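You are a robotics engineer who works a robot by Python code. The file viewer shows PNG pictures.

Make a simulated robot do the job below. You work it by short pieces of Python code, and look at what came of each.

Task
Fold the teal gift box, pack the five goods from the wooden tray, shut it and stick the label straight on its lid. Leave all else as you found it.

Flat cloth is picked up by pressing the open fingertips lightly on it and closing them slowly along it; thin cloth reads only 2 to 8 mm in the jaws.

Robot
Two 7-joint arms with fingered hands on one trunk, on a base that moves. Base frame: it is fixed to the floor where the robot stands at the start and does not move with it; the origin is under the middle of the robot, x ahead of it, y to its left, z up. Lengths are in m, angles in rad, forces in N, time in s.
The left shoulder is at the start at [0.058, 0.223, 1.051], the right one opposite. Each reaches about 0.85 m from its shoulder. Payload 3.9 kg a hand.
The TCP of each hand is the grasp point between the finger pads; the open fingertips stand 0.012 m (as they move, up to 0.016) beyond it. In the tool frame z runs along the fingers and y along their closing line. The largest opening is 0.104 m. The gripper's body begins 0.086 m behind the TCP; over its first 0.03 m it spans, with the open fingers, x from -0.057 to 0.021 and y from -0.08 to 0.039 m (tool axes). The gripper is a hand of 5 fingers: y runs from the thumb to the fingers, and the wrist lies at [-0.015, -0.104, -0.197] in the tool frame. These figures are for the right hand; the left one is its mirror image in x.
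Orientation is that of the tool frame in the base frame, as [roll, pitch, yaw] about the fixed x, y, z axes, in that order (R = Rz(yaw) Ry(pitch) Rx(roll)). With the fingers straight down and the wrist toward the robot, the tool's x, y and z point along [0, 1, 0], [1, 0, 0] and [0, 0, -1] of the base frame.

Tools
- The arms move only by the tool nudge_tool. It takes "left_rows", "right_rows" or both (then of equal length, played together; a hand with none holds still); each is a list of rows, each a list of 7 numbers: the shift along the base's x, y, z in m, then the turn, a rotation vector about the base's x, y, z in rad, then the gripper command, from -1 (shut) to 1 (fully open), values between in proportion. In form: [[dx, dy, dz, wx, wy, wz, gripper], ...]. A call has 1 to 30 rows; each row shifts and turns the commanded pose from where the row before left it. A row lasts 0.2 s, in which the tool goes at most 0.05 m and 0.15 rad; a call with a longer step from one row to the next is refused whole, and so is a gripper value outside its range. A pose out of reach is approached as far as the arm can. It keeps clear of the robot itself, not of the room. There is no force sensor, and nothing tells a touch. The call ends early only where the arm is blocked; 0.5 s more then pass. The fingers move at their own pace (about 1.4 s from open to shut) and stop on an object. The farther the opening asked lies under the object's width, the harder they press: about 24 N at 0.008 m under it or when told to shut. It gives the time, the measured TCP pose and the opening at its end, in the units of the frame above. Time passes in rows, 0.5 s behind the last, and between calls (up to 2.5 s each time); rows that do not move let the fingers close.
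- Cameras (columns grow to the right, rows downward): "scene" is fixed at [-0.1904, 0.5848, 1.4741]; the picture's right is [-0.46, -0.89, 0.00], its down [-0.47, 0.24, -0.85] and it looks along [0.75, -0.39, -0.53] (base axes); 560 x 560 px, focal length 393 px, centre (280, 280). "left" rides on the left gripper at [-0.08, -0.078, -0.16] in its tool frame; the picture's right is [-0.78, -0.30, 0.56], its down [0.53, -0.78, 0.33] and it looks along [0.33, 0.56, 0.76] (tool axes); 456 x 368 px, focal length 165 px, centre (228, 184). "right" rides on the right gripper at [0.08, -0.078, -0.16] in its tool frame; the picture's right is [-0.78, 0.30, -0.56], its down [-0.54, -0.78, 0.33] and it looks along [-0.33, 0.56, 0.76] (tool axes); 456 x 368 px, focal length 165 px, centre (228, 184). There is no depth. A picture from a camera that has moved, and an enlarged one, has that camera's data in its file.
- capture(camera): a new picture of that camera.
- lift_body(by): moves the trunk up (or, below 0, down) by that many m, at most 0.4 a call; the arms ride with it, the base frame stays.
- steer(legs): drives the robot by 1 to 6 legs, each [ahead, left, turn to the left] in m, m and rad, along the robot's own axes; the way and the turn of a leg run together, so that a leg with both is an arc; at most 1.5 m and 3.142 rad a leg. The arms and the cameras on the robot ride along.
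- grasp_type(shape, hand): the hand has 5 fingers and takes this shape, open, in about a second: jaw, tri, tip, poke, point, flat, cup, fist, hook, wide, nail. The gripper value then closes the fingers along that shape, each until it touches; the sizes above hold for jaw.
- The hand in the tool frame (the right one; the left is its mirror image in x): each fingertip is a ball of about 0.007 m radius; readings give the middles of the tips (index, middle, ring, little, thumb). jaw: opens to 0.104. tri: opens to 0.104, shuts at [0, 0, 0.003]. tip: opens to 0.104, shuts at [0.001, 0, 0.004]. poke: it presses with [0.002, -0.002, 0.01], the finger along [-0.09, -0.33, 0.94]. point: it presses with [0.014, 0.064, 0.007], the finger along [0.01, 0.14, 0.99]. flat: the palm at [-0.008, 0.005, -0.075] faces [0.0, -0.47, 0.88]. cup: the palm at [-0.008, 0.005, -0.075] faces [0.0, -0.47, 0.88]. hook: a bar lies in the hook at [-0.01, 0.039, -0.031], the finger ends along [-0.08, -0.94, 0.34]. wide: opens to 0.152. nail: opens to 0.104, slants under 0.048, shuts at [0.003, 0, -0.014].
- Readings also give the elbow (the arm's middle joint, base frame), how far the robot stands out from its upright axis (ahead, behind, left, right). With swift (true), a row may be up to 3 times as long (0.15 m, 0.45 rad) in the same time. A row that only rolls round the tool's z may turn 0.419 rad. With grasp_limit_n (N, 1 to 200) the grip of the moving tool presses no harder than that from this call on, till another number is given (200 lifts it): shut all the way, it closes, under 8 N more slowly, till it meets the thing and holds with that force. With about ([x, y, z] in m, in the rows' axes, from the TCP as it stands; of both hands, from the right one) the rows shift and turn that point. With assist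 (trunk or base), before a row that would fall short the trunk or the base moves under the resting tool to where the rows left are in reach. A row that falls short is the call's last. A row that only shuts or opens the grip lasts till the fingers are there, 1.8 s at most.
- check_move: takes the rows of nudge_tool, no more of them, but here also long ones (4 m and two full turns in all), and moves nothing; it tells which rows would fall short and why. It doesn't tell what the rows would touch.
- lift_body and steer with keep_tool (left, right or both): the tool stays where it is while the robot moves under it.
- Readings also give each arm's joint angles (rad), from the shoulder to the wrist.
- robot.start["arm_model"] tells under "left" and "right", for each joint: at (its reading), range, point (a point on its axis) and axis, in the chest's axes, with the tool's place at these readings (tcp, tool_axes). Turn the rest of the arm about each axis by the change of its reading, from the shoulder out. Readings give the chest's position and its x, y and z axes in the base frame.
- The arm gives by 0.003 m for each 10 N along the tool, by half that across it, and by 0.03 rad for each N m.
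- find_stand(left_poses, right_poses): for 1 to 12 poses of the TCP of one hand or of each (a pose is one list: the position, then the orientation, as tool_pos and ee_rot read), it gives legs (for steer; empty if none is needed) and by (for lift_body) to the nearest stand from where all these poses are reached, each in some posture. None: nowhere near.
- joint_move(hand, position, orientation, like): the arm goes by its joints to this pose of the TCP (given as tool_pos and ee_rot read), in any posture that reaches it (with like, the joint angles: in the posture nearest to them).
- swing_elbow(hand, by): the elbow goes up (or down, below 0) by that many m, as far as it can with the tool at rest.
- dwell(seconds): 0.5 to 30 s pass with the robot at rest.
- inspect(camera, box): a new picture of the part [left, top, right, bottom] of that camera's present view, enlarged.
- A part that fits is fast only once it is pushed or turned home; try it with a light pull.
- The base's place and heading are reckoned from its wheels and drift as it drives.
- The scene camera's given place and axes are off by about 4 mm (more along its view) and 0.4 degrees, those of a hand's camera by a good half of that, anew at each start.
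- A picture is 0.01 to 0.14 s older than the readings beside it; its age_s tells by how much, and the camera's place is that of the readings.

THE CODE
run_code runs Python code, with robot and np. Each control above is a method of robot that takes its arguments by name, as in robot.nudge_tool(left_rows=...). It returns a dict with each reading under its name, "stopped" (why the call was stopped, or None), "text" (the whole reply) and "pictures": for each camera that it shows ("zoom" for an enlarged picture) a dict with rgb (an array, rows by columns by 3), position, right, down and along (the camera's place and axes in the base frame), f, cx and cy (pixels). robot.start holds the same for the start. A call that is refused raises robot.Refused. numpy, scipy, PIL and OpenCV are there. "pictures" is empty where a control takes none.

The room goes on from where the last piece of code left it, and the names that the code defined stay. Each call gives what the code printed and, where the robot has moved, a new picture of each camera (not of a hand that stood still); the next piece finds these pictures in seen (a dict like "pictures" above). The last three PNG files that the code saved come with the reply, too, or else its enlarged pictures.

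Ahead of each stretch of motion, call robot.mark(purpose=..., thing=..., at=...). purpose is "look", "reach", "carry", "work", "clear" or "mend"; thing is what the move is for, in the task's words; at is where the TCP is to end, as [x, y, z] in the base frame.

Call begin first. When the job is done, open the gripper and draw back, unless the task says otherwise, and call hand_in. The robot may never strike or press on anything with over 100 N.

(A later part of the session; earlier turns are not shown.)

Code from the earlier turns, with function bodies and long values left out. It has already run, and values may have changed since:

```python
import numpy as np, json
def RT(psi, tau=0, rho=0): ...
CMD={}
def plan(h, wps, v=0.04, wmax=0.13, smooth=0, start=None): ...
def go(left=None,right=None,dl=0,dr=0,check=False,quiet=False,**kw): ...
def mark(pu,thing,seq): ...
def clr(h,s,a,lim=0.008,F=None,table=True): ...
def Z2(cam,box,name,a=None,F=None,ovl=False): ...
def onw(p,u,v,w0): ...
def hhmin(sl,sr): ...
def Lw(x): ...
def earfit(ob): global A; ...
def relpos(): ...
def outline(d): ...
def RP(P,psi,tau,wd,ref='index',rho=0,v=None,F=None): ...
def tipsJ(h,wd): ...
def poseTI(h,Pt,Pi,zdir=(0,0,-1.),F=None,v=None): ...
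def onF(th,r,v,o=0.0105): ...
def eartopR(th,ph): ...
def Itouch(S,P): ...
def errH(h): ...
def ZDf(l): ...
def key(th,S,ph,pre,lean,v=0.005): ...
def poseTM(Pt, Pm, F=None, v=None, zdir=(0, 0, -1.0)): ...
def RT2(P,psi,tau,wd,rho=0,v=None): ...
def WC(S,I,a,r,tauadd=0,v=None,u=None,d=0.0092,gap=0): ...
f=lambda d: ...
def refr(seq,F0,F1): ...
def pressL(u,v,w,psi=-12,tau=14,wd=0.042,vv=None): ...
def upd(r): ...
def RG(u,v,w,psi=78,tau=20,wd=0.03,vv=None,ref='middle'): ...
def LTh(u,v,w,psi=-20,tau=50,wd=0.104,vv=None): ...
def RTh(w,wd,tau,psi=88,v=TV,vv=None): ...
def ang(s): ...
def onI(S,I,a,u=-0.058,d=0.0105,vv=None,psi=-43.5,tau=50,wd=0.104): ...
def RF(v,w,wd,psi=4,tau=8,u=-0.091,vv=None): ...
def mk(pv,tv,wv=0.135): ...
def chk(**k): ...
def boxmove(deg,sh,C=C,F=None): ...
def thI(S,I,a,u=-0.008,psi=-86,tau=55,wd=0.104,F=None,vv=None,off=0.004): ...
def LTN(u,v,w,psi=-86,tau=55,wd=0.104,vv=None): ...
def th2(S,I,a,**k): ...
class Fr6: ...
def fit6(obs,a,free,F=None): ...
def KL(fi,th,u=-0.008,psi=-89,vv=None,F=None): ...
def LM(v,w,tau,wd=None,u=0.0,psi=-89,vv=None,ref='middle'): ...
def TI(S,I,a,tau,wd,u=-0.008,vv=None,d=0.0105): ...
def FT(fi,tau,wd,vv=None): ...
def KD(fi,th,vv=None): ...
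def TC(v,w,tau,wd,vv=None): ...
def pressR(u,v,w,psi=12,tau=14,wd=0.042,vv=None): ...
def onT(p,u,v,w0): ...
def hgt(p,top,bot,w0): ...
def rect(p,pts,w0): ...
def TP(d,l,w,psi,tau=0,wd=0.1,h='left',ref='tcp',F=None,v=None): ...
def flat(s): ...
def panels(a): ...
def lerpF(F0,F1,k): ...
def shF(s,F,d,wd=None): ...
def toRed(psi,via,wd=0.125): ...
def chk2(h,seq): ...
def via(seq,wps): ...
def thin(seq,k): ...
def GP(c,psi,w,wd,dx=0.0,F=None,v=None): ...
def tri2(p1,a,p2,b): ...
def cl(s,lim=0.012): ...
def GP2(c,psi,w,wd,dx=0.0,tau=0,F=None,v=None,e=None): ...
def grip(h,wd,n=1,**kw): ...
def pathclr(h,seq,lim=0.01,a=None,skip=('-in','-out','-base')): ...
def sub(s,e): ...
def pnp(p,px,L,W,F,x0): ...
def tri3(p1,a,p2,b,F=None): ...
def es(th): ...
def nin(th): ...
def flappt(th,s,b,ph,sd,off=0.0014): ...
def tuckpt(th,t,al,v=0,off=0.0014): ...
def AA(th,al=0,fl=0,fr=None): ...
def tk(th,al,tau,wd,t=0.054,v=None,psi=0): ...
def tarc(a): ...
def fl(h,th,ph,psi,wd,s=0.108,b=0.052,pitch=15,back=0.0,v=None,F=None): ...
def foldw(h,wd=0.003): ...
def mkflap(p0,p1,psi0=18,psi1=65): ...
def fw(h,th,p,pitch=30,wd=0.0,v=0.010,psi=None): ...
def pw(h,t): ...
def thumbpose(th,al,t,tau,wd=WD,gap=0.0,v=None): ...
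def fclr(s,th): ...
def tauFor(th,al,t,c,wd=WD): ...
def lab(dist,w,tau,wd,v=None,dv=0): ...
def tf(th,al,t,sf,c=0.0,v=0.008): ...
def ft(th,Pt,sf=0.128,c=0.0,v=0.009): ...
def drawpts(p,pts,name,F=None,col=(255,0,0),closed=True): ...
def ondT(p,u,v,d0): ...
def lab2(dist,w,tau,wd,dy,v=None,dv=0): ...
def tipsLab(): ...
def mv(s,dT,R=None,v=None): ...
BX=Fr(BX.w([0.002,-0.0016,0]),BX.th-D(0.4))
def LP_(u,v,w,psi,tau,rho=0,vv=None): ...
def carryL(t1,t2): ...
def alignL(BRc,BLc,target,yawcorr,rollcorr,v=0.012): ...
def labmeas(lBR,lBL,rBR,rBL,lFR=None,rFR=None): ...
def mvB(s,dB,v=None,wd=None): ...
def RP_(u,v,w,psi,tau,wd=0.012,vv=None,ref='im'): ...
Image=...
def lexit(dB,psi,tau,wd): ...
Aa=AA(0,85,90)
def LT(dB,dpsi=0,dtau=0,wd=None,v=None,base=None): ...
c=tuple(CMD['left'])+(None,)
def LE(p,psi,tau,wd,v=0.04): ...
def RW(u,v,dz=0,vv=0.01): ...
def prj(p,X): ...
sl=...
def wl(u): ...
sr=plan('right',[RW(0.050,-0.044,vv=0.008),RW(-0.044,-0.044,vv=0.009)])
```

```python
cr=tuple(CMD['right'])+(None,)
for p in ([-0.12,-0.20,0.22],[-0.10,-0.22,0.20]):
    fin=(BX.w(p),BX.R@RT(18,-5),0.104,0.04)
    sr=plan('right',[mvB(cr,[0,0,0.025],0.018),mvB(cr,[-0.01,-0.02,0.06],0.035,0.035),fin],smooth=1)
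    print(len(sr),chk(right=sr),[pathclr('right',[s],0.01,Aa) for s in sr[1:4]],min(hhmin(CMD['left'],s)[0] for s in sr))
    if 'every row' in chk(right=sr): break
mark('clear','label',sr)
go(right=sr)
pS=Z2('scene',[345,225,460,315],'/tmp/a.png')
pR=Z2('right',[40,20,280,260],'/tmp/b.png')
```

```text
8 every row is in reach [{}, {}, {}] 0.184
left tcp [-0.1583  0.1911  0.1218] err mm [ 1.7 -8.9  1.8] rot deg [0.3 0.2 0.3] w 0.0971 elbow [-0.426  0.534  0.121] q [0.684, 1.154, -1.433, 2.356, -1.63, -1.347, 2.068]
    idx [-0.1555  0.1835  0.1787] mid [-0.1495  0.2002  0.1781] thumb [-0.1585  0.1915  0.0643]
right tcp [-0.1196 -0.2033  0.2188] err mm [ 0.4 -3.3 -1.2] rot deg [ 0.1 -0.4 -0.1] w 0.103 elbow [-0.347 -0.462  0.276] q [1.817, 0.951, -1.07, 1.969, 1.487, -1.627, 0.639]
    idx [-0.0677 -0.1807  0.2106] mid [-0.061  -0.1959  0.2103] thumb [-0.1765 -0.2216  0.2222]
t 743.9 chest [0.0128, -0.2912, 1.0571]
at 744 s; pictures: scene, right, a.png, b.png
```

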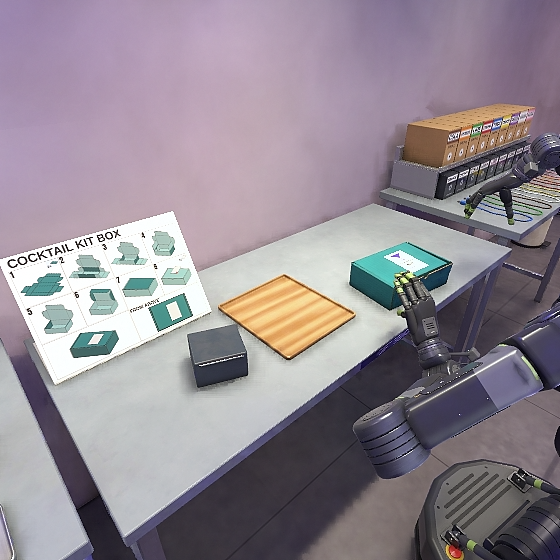

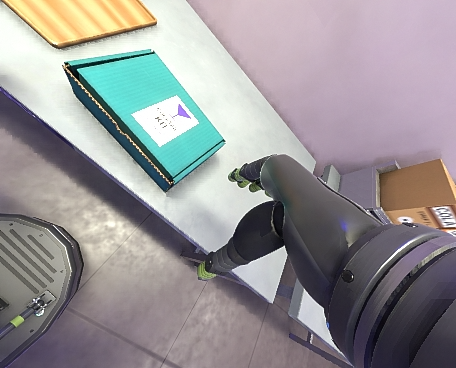

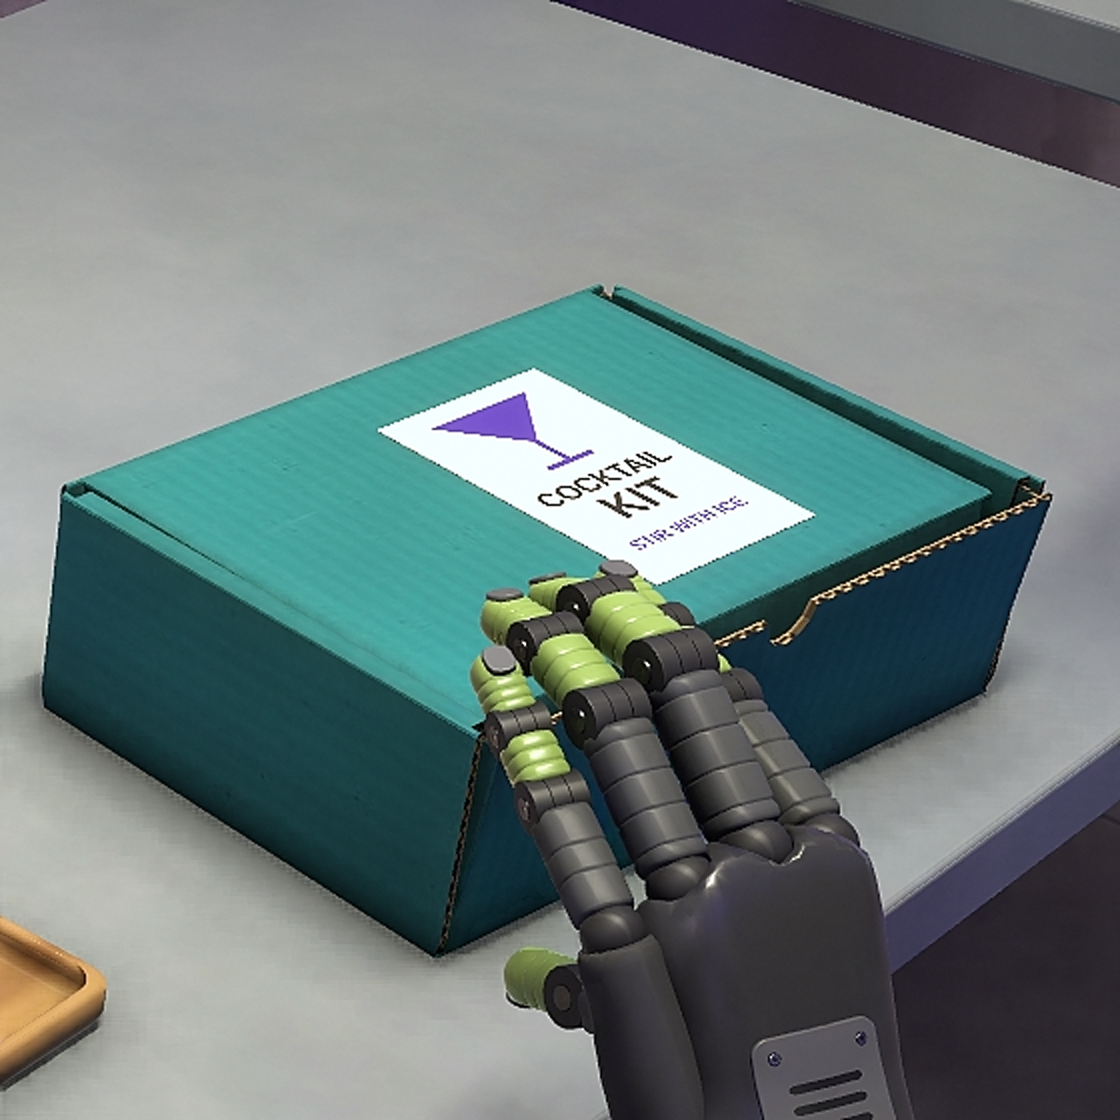

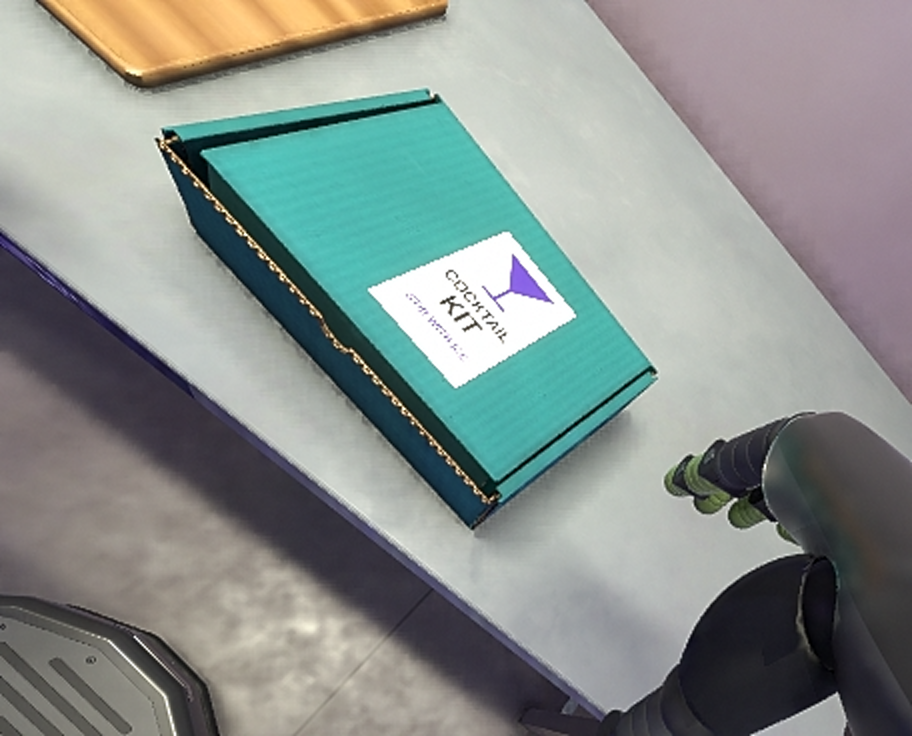

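```python
pR=Z2('right',[55,40,235,200],'/tmp/b.png')
pS=Z2('scene',[380,244,432,288],'/tmp/a.png')
pC=Z2('scene',[0,205,220,390],'/tmp/c.png')
```

```text
at 744 s; pictures: b.png, a.png, c.png
```

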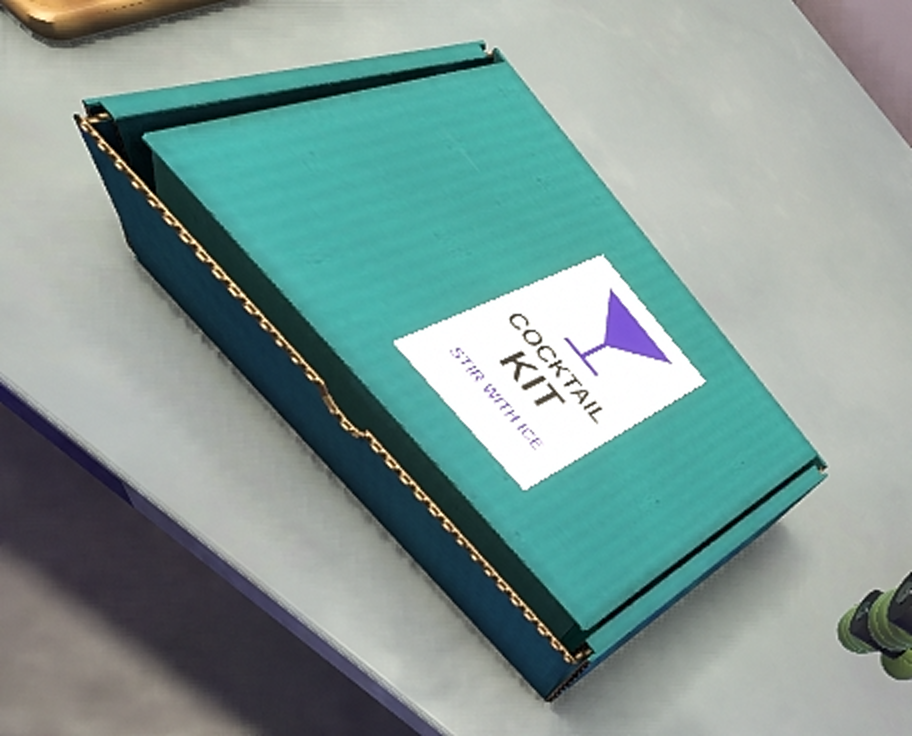

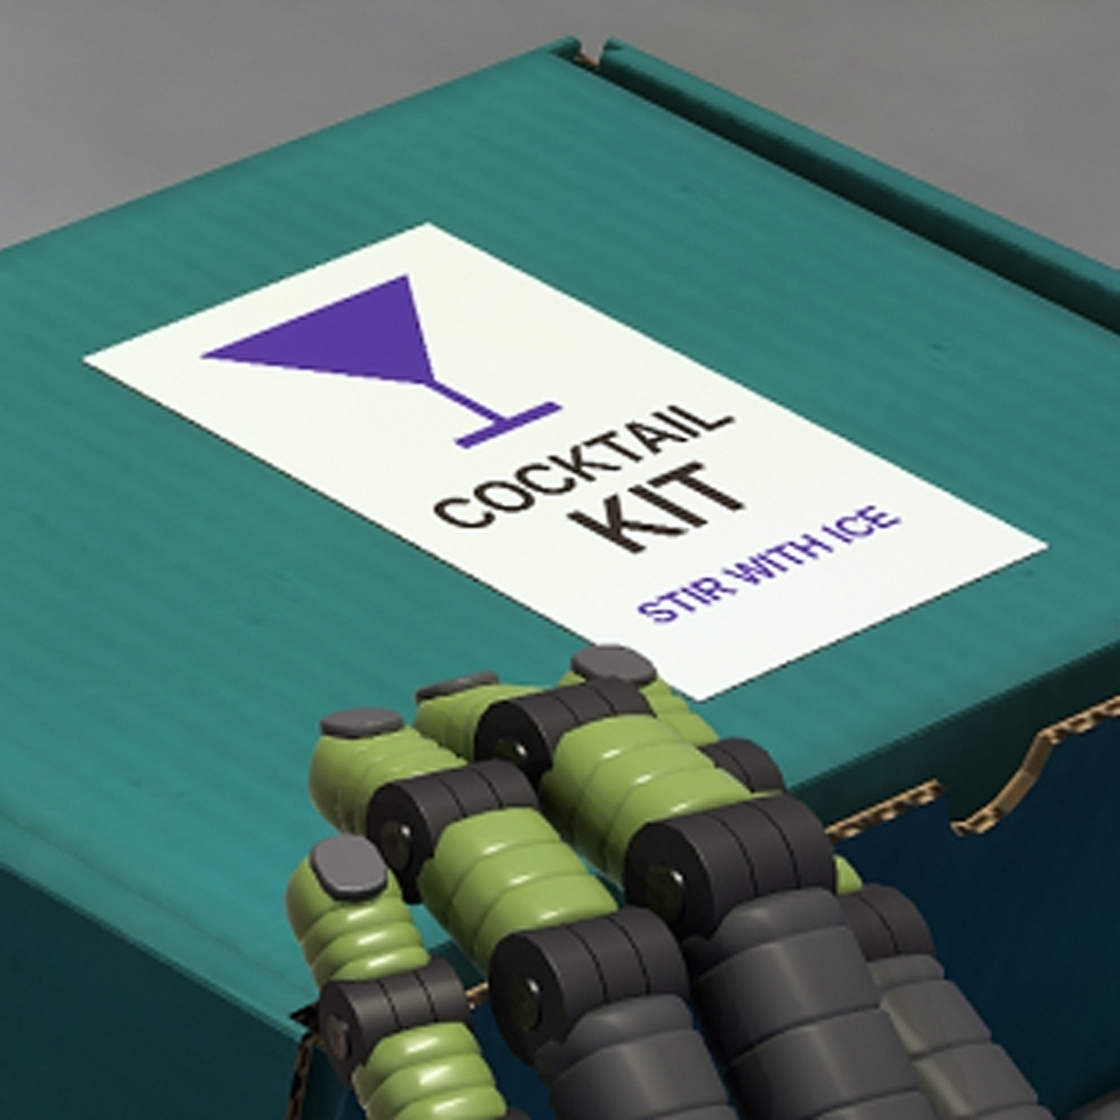

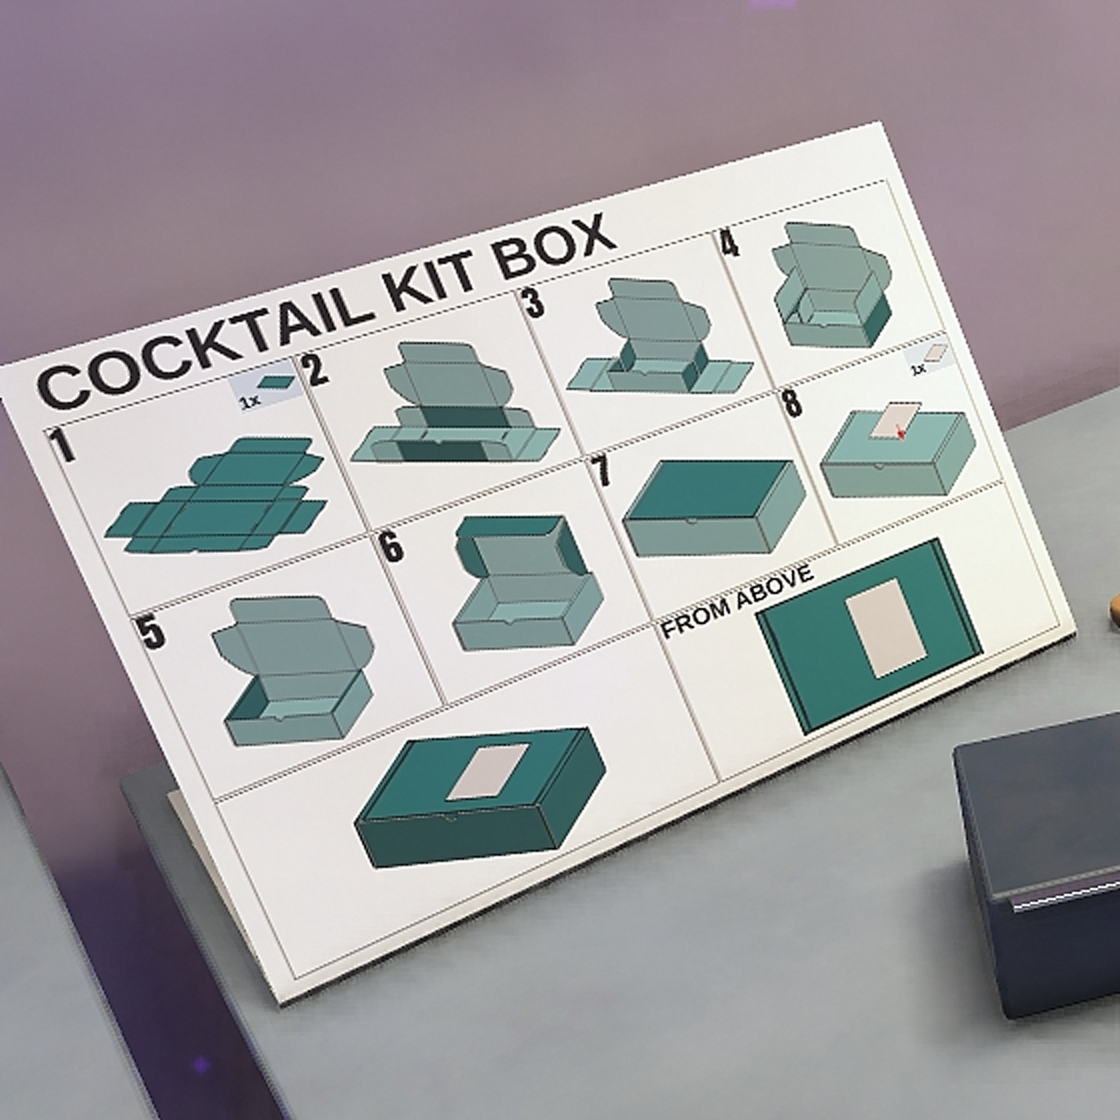

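```python
def onlid(p,u,v):
    w=0.079
    for _ in range(4):
        X=onw(p,u,v,w);w=0.0805-(0.09-X[0])*0.03
    return X
L={k:onlid(pR,*x) for k,x in dict(BL=(604,255),BR=(706,381),FR=(524,490),FL=(393,342)).items()}
K={k:onlid(pR,*x) for k,x in dict(FL=(142,134),FR=(582,630),BL=(510,61),BR=(818,452)).items()}
ang=lambda a,b:np.degrees(np.arctan2(-(a-b)[0],(a-b)[1])).round(2)
print('label far/front',ang(L['BL'],L['BR']),ang(L['FL'],L['FR']),'lid hinge/front',ang(K['BL'],K['BR']),ang(K['FL'],K['FR']))
print('label c',np.mean(list(L.values()),0).round(4),'lid c',np.mean(list(K.values()),0).round(4))
s0=robot.start['pictures']['scene']['rgb'];s1=robot.capture(camera='scene')['pictures']['scene']['rgb']
Image.fromarray(np.hstack([s0,s1])).resize((1680,840)).save('/tmp/a.png')
Image.fromarray(((s0.astype(float)+s1)/2).astype(np.uint8)).resize((1120,1120)).save('/tmp/b.png')
pL=Z2('left',[270,160,456,320],'/tmp/c.png')
```

```text
label far/front 0.01 0.05 lid hinge/front -0.32 -0.54
label c [ 0.0043 -0.0209  0.0779] lid c [ 0.0087 -0.0006  0.0781]
at 744 s; pictures: a.png, b.png, c.png
```

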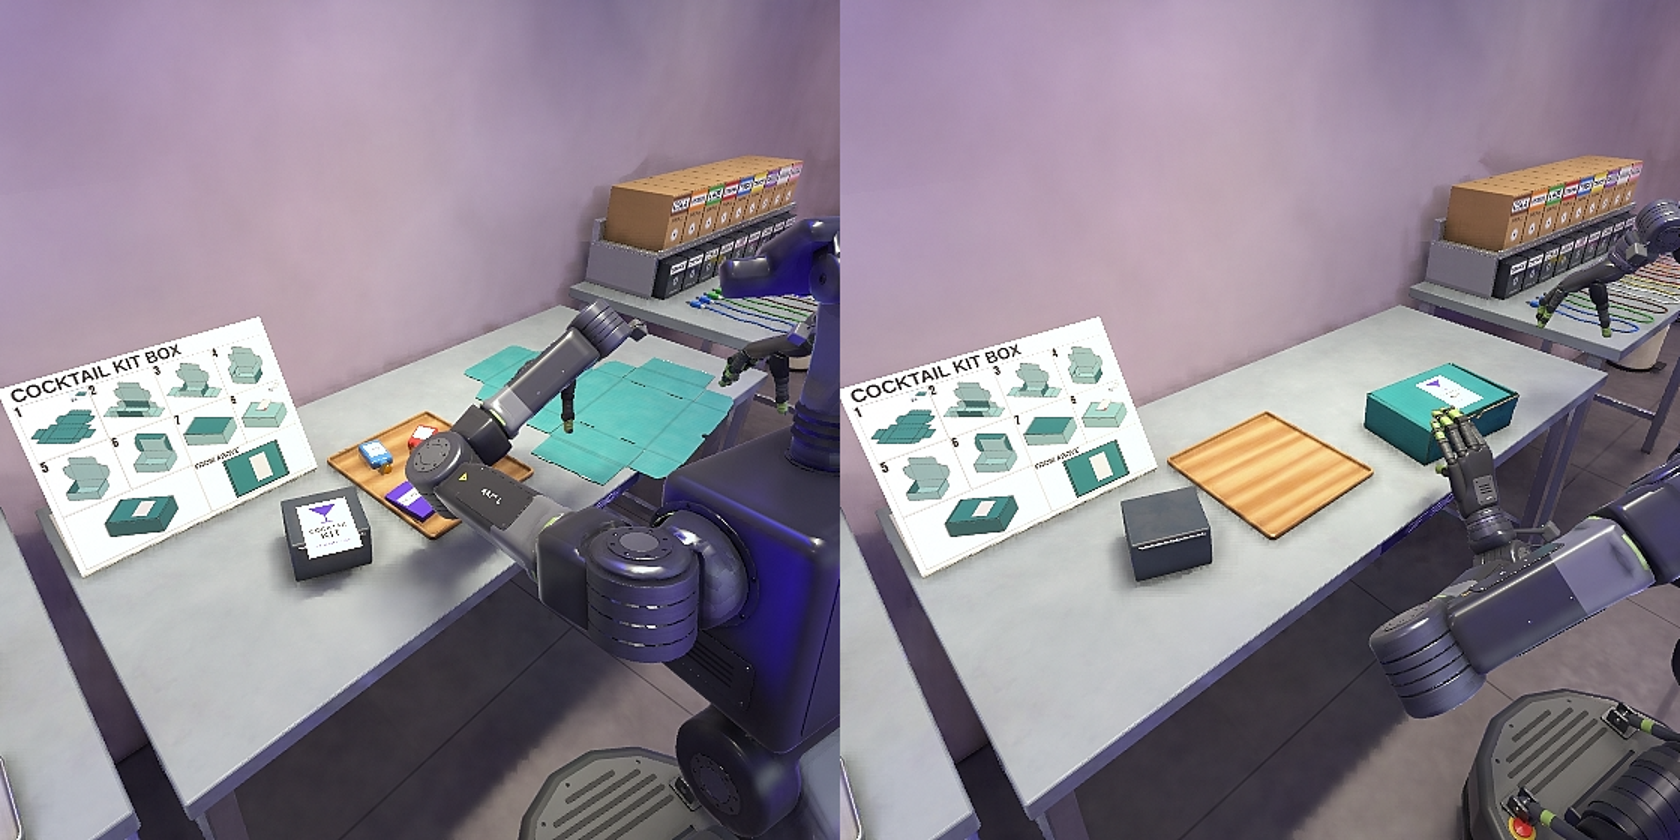

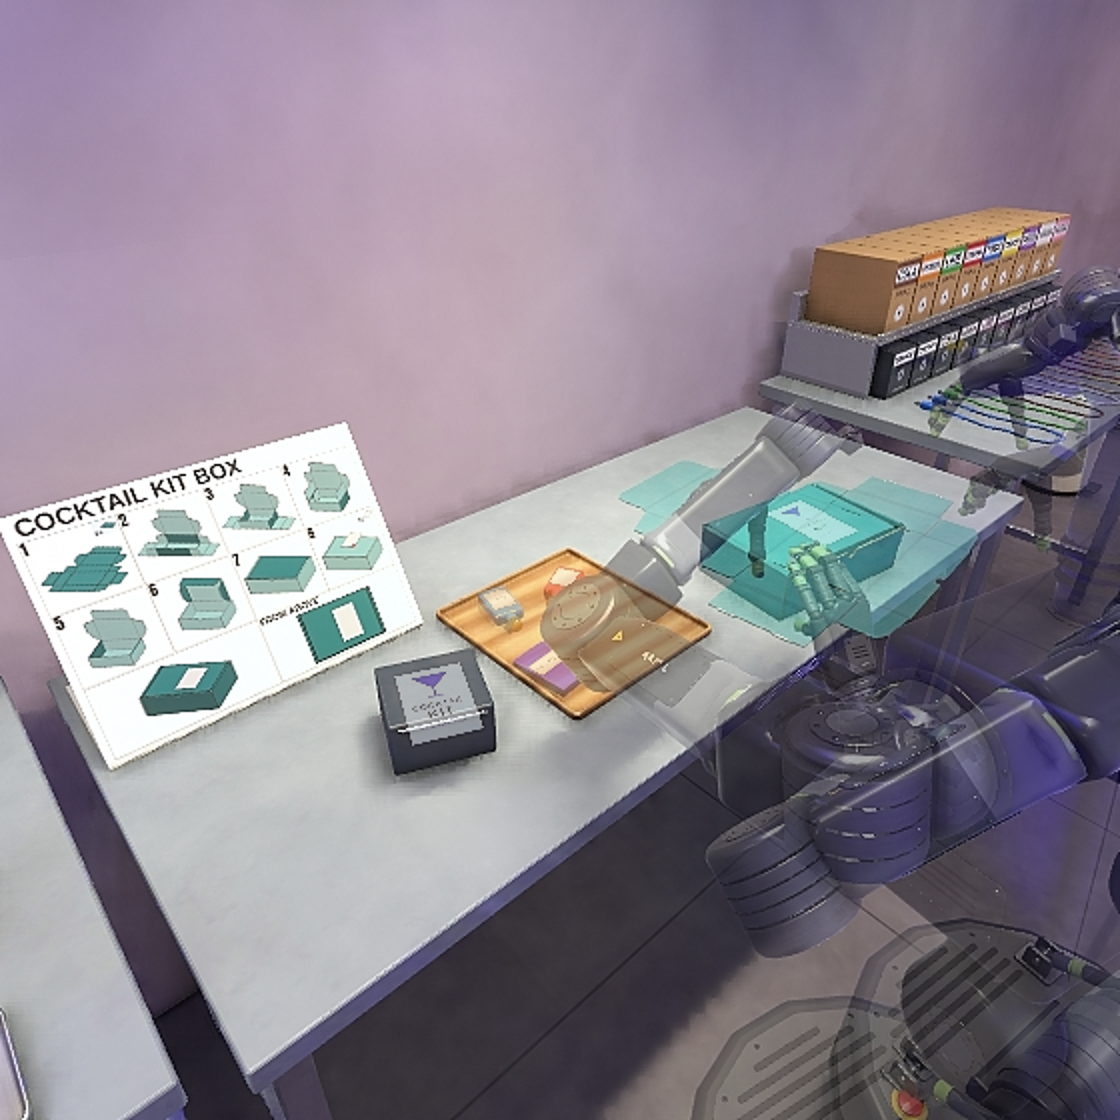

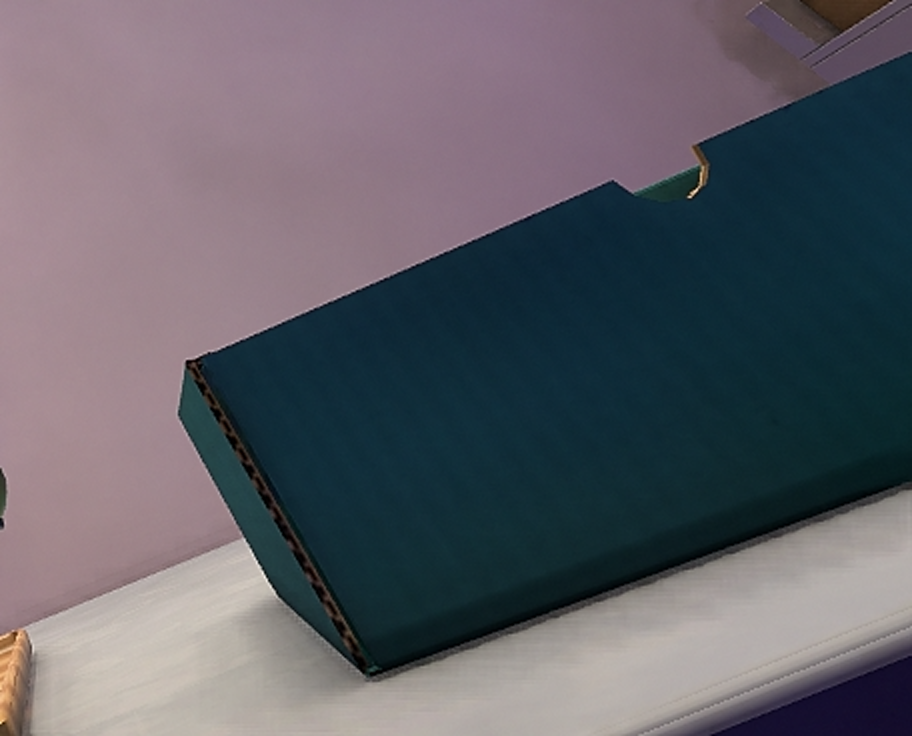

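Request:
hand_in()

```text
Handed in.
```

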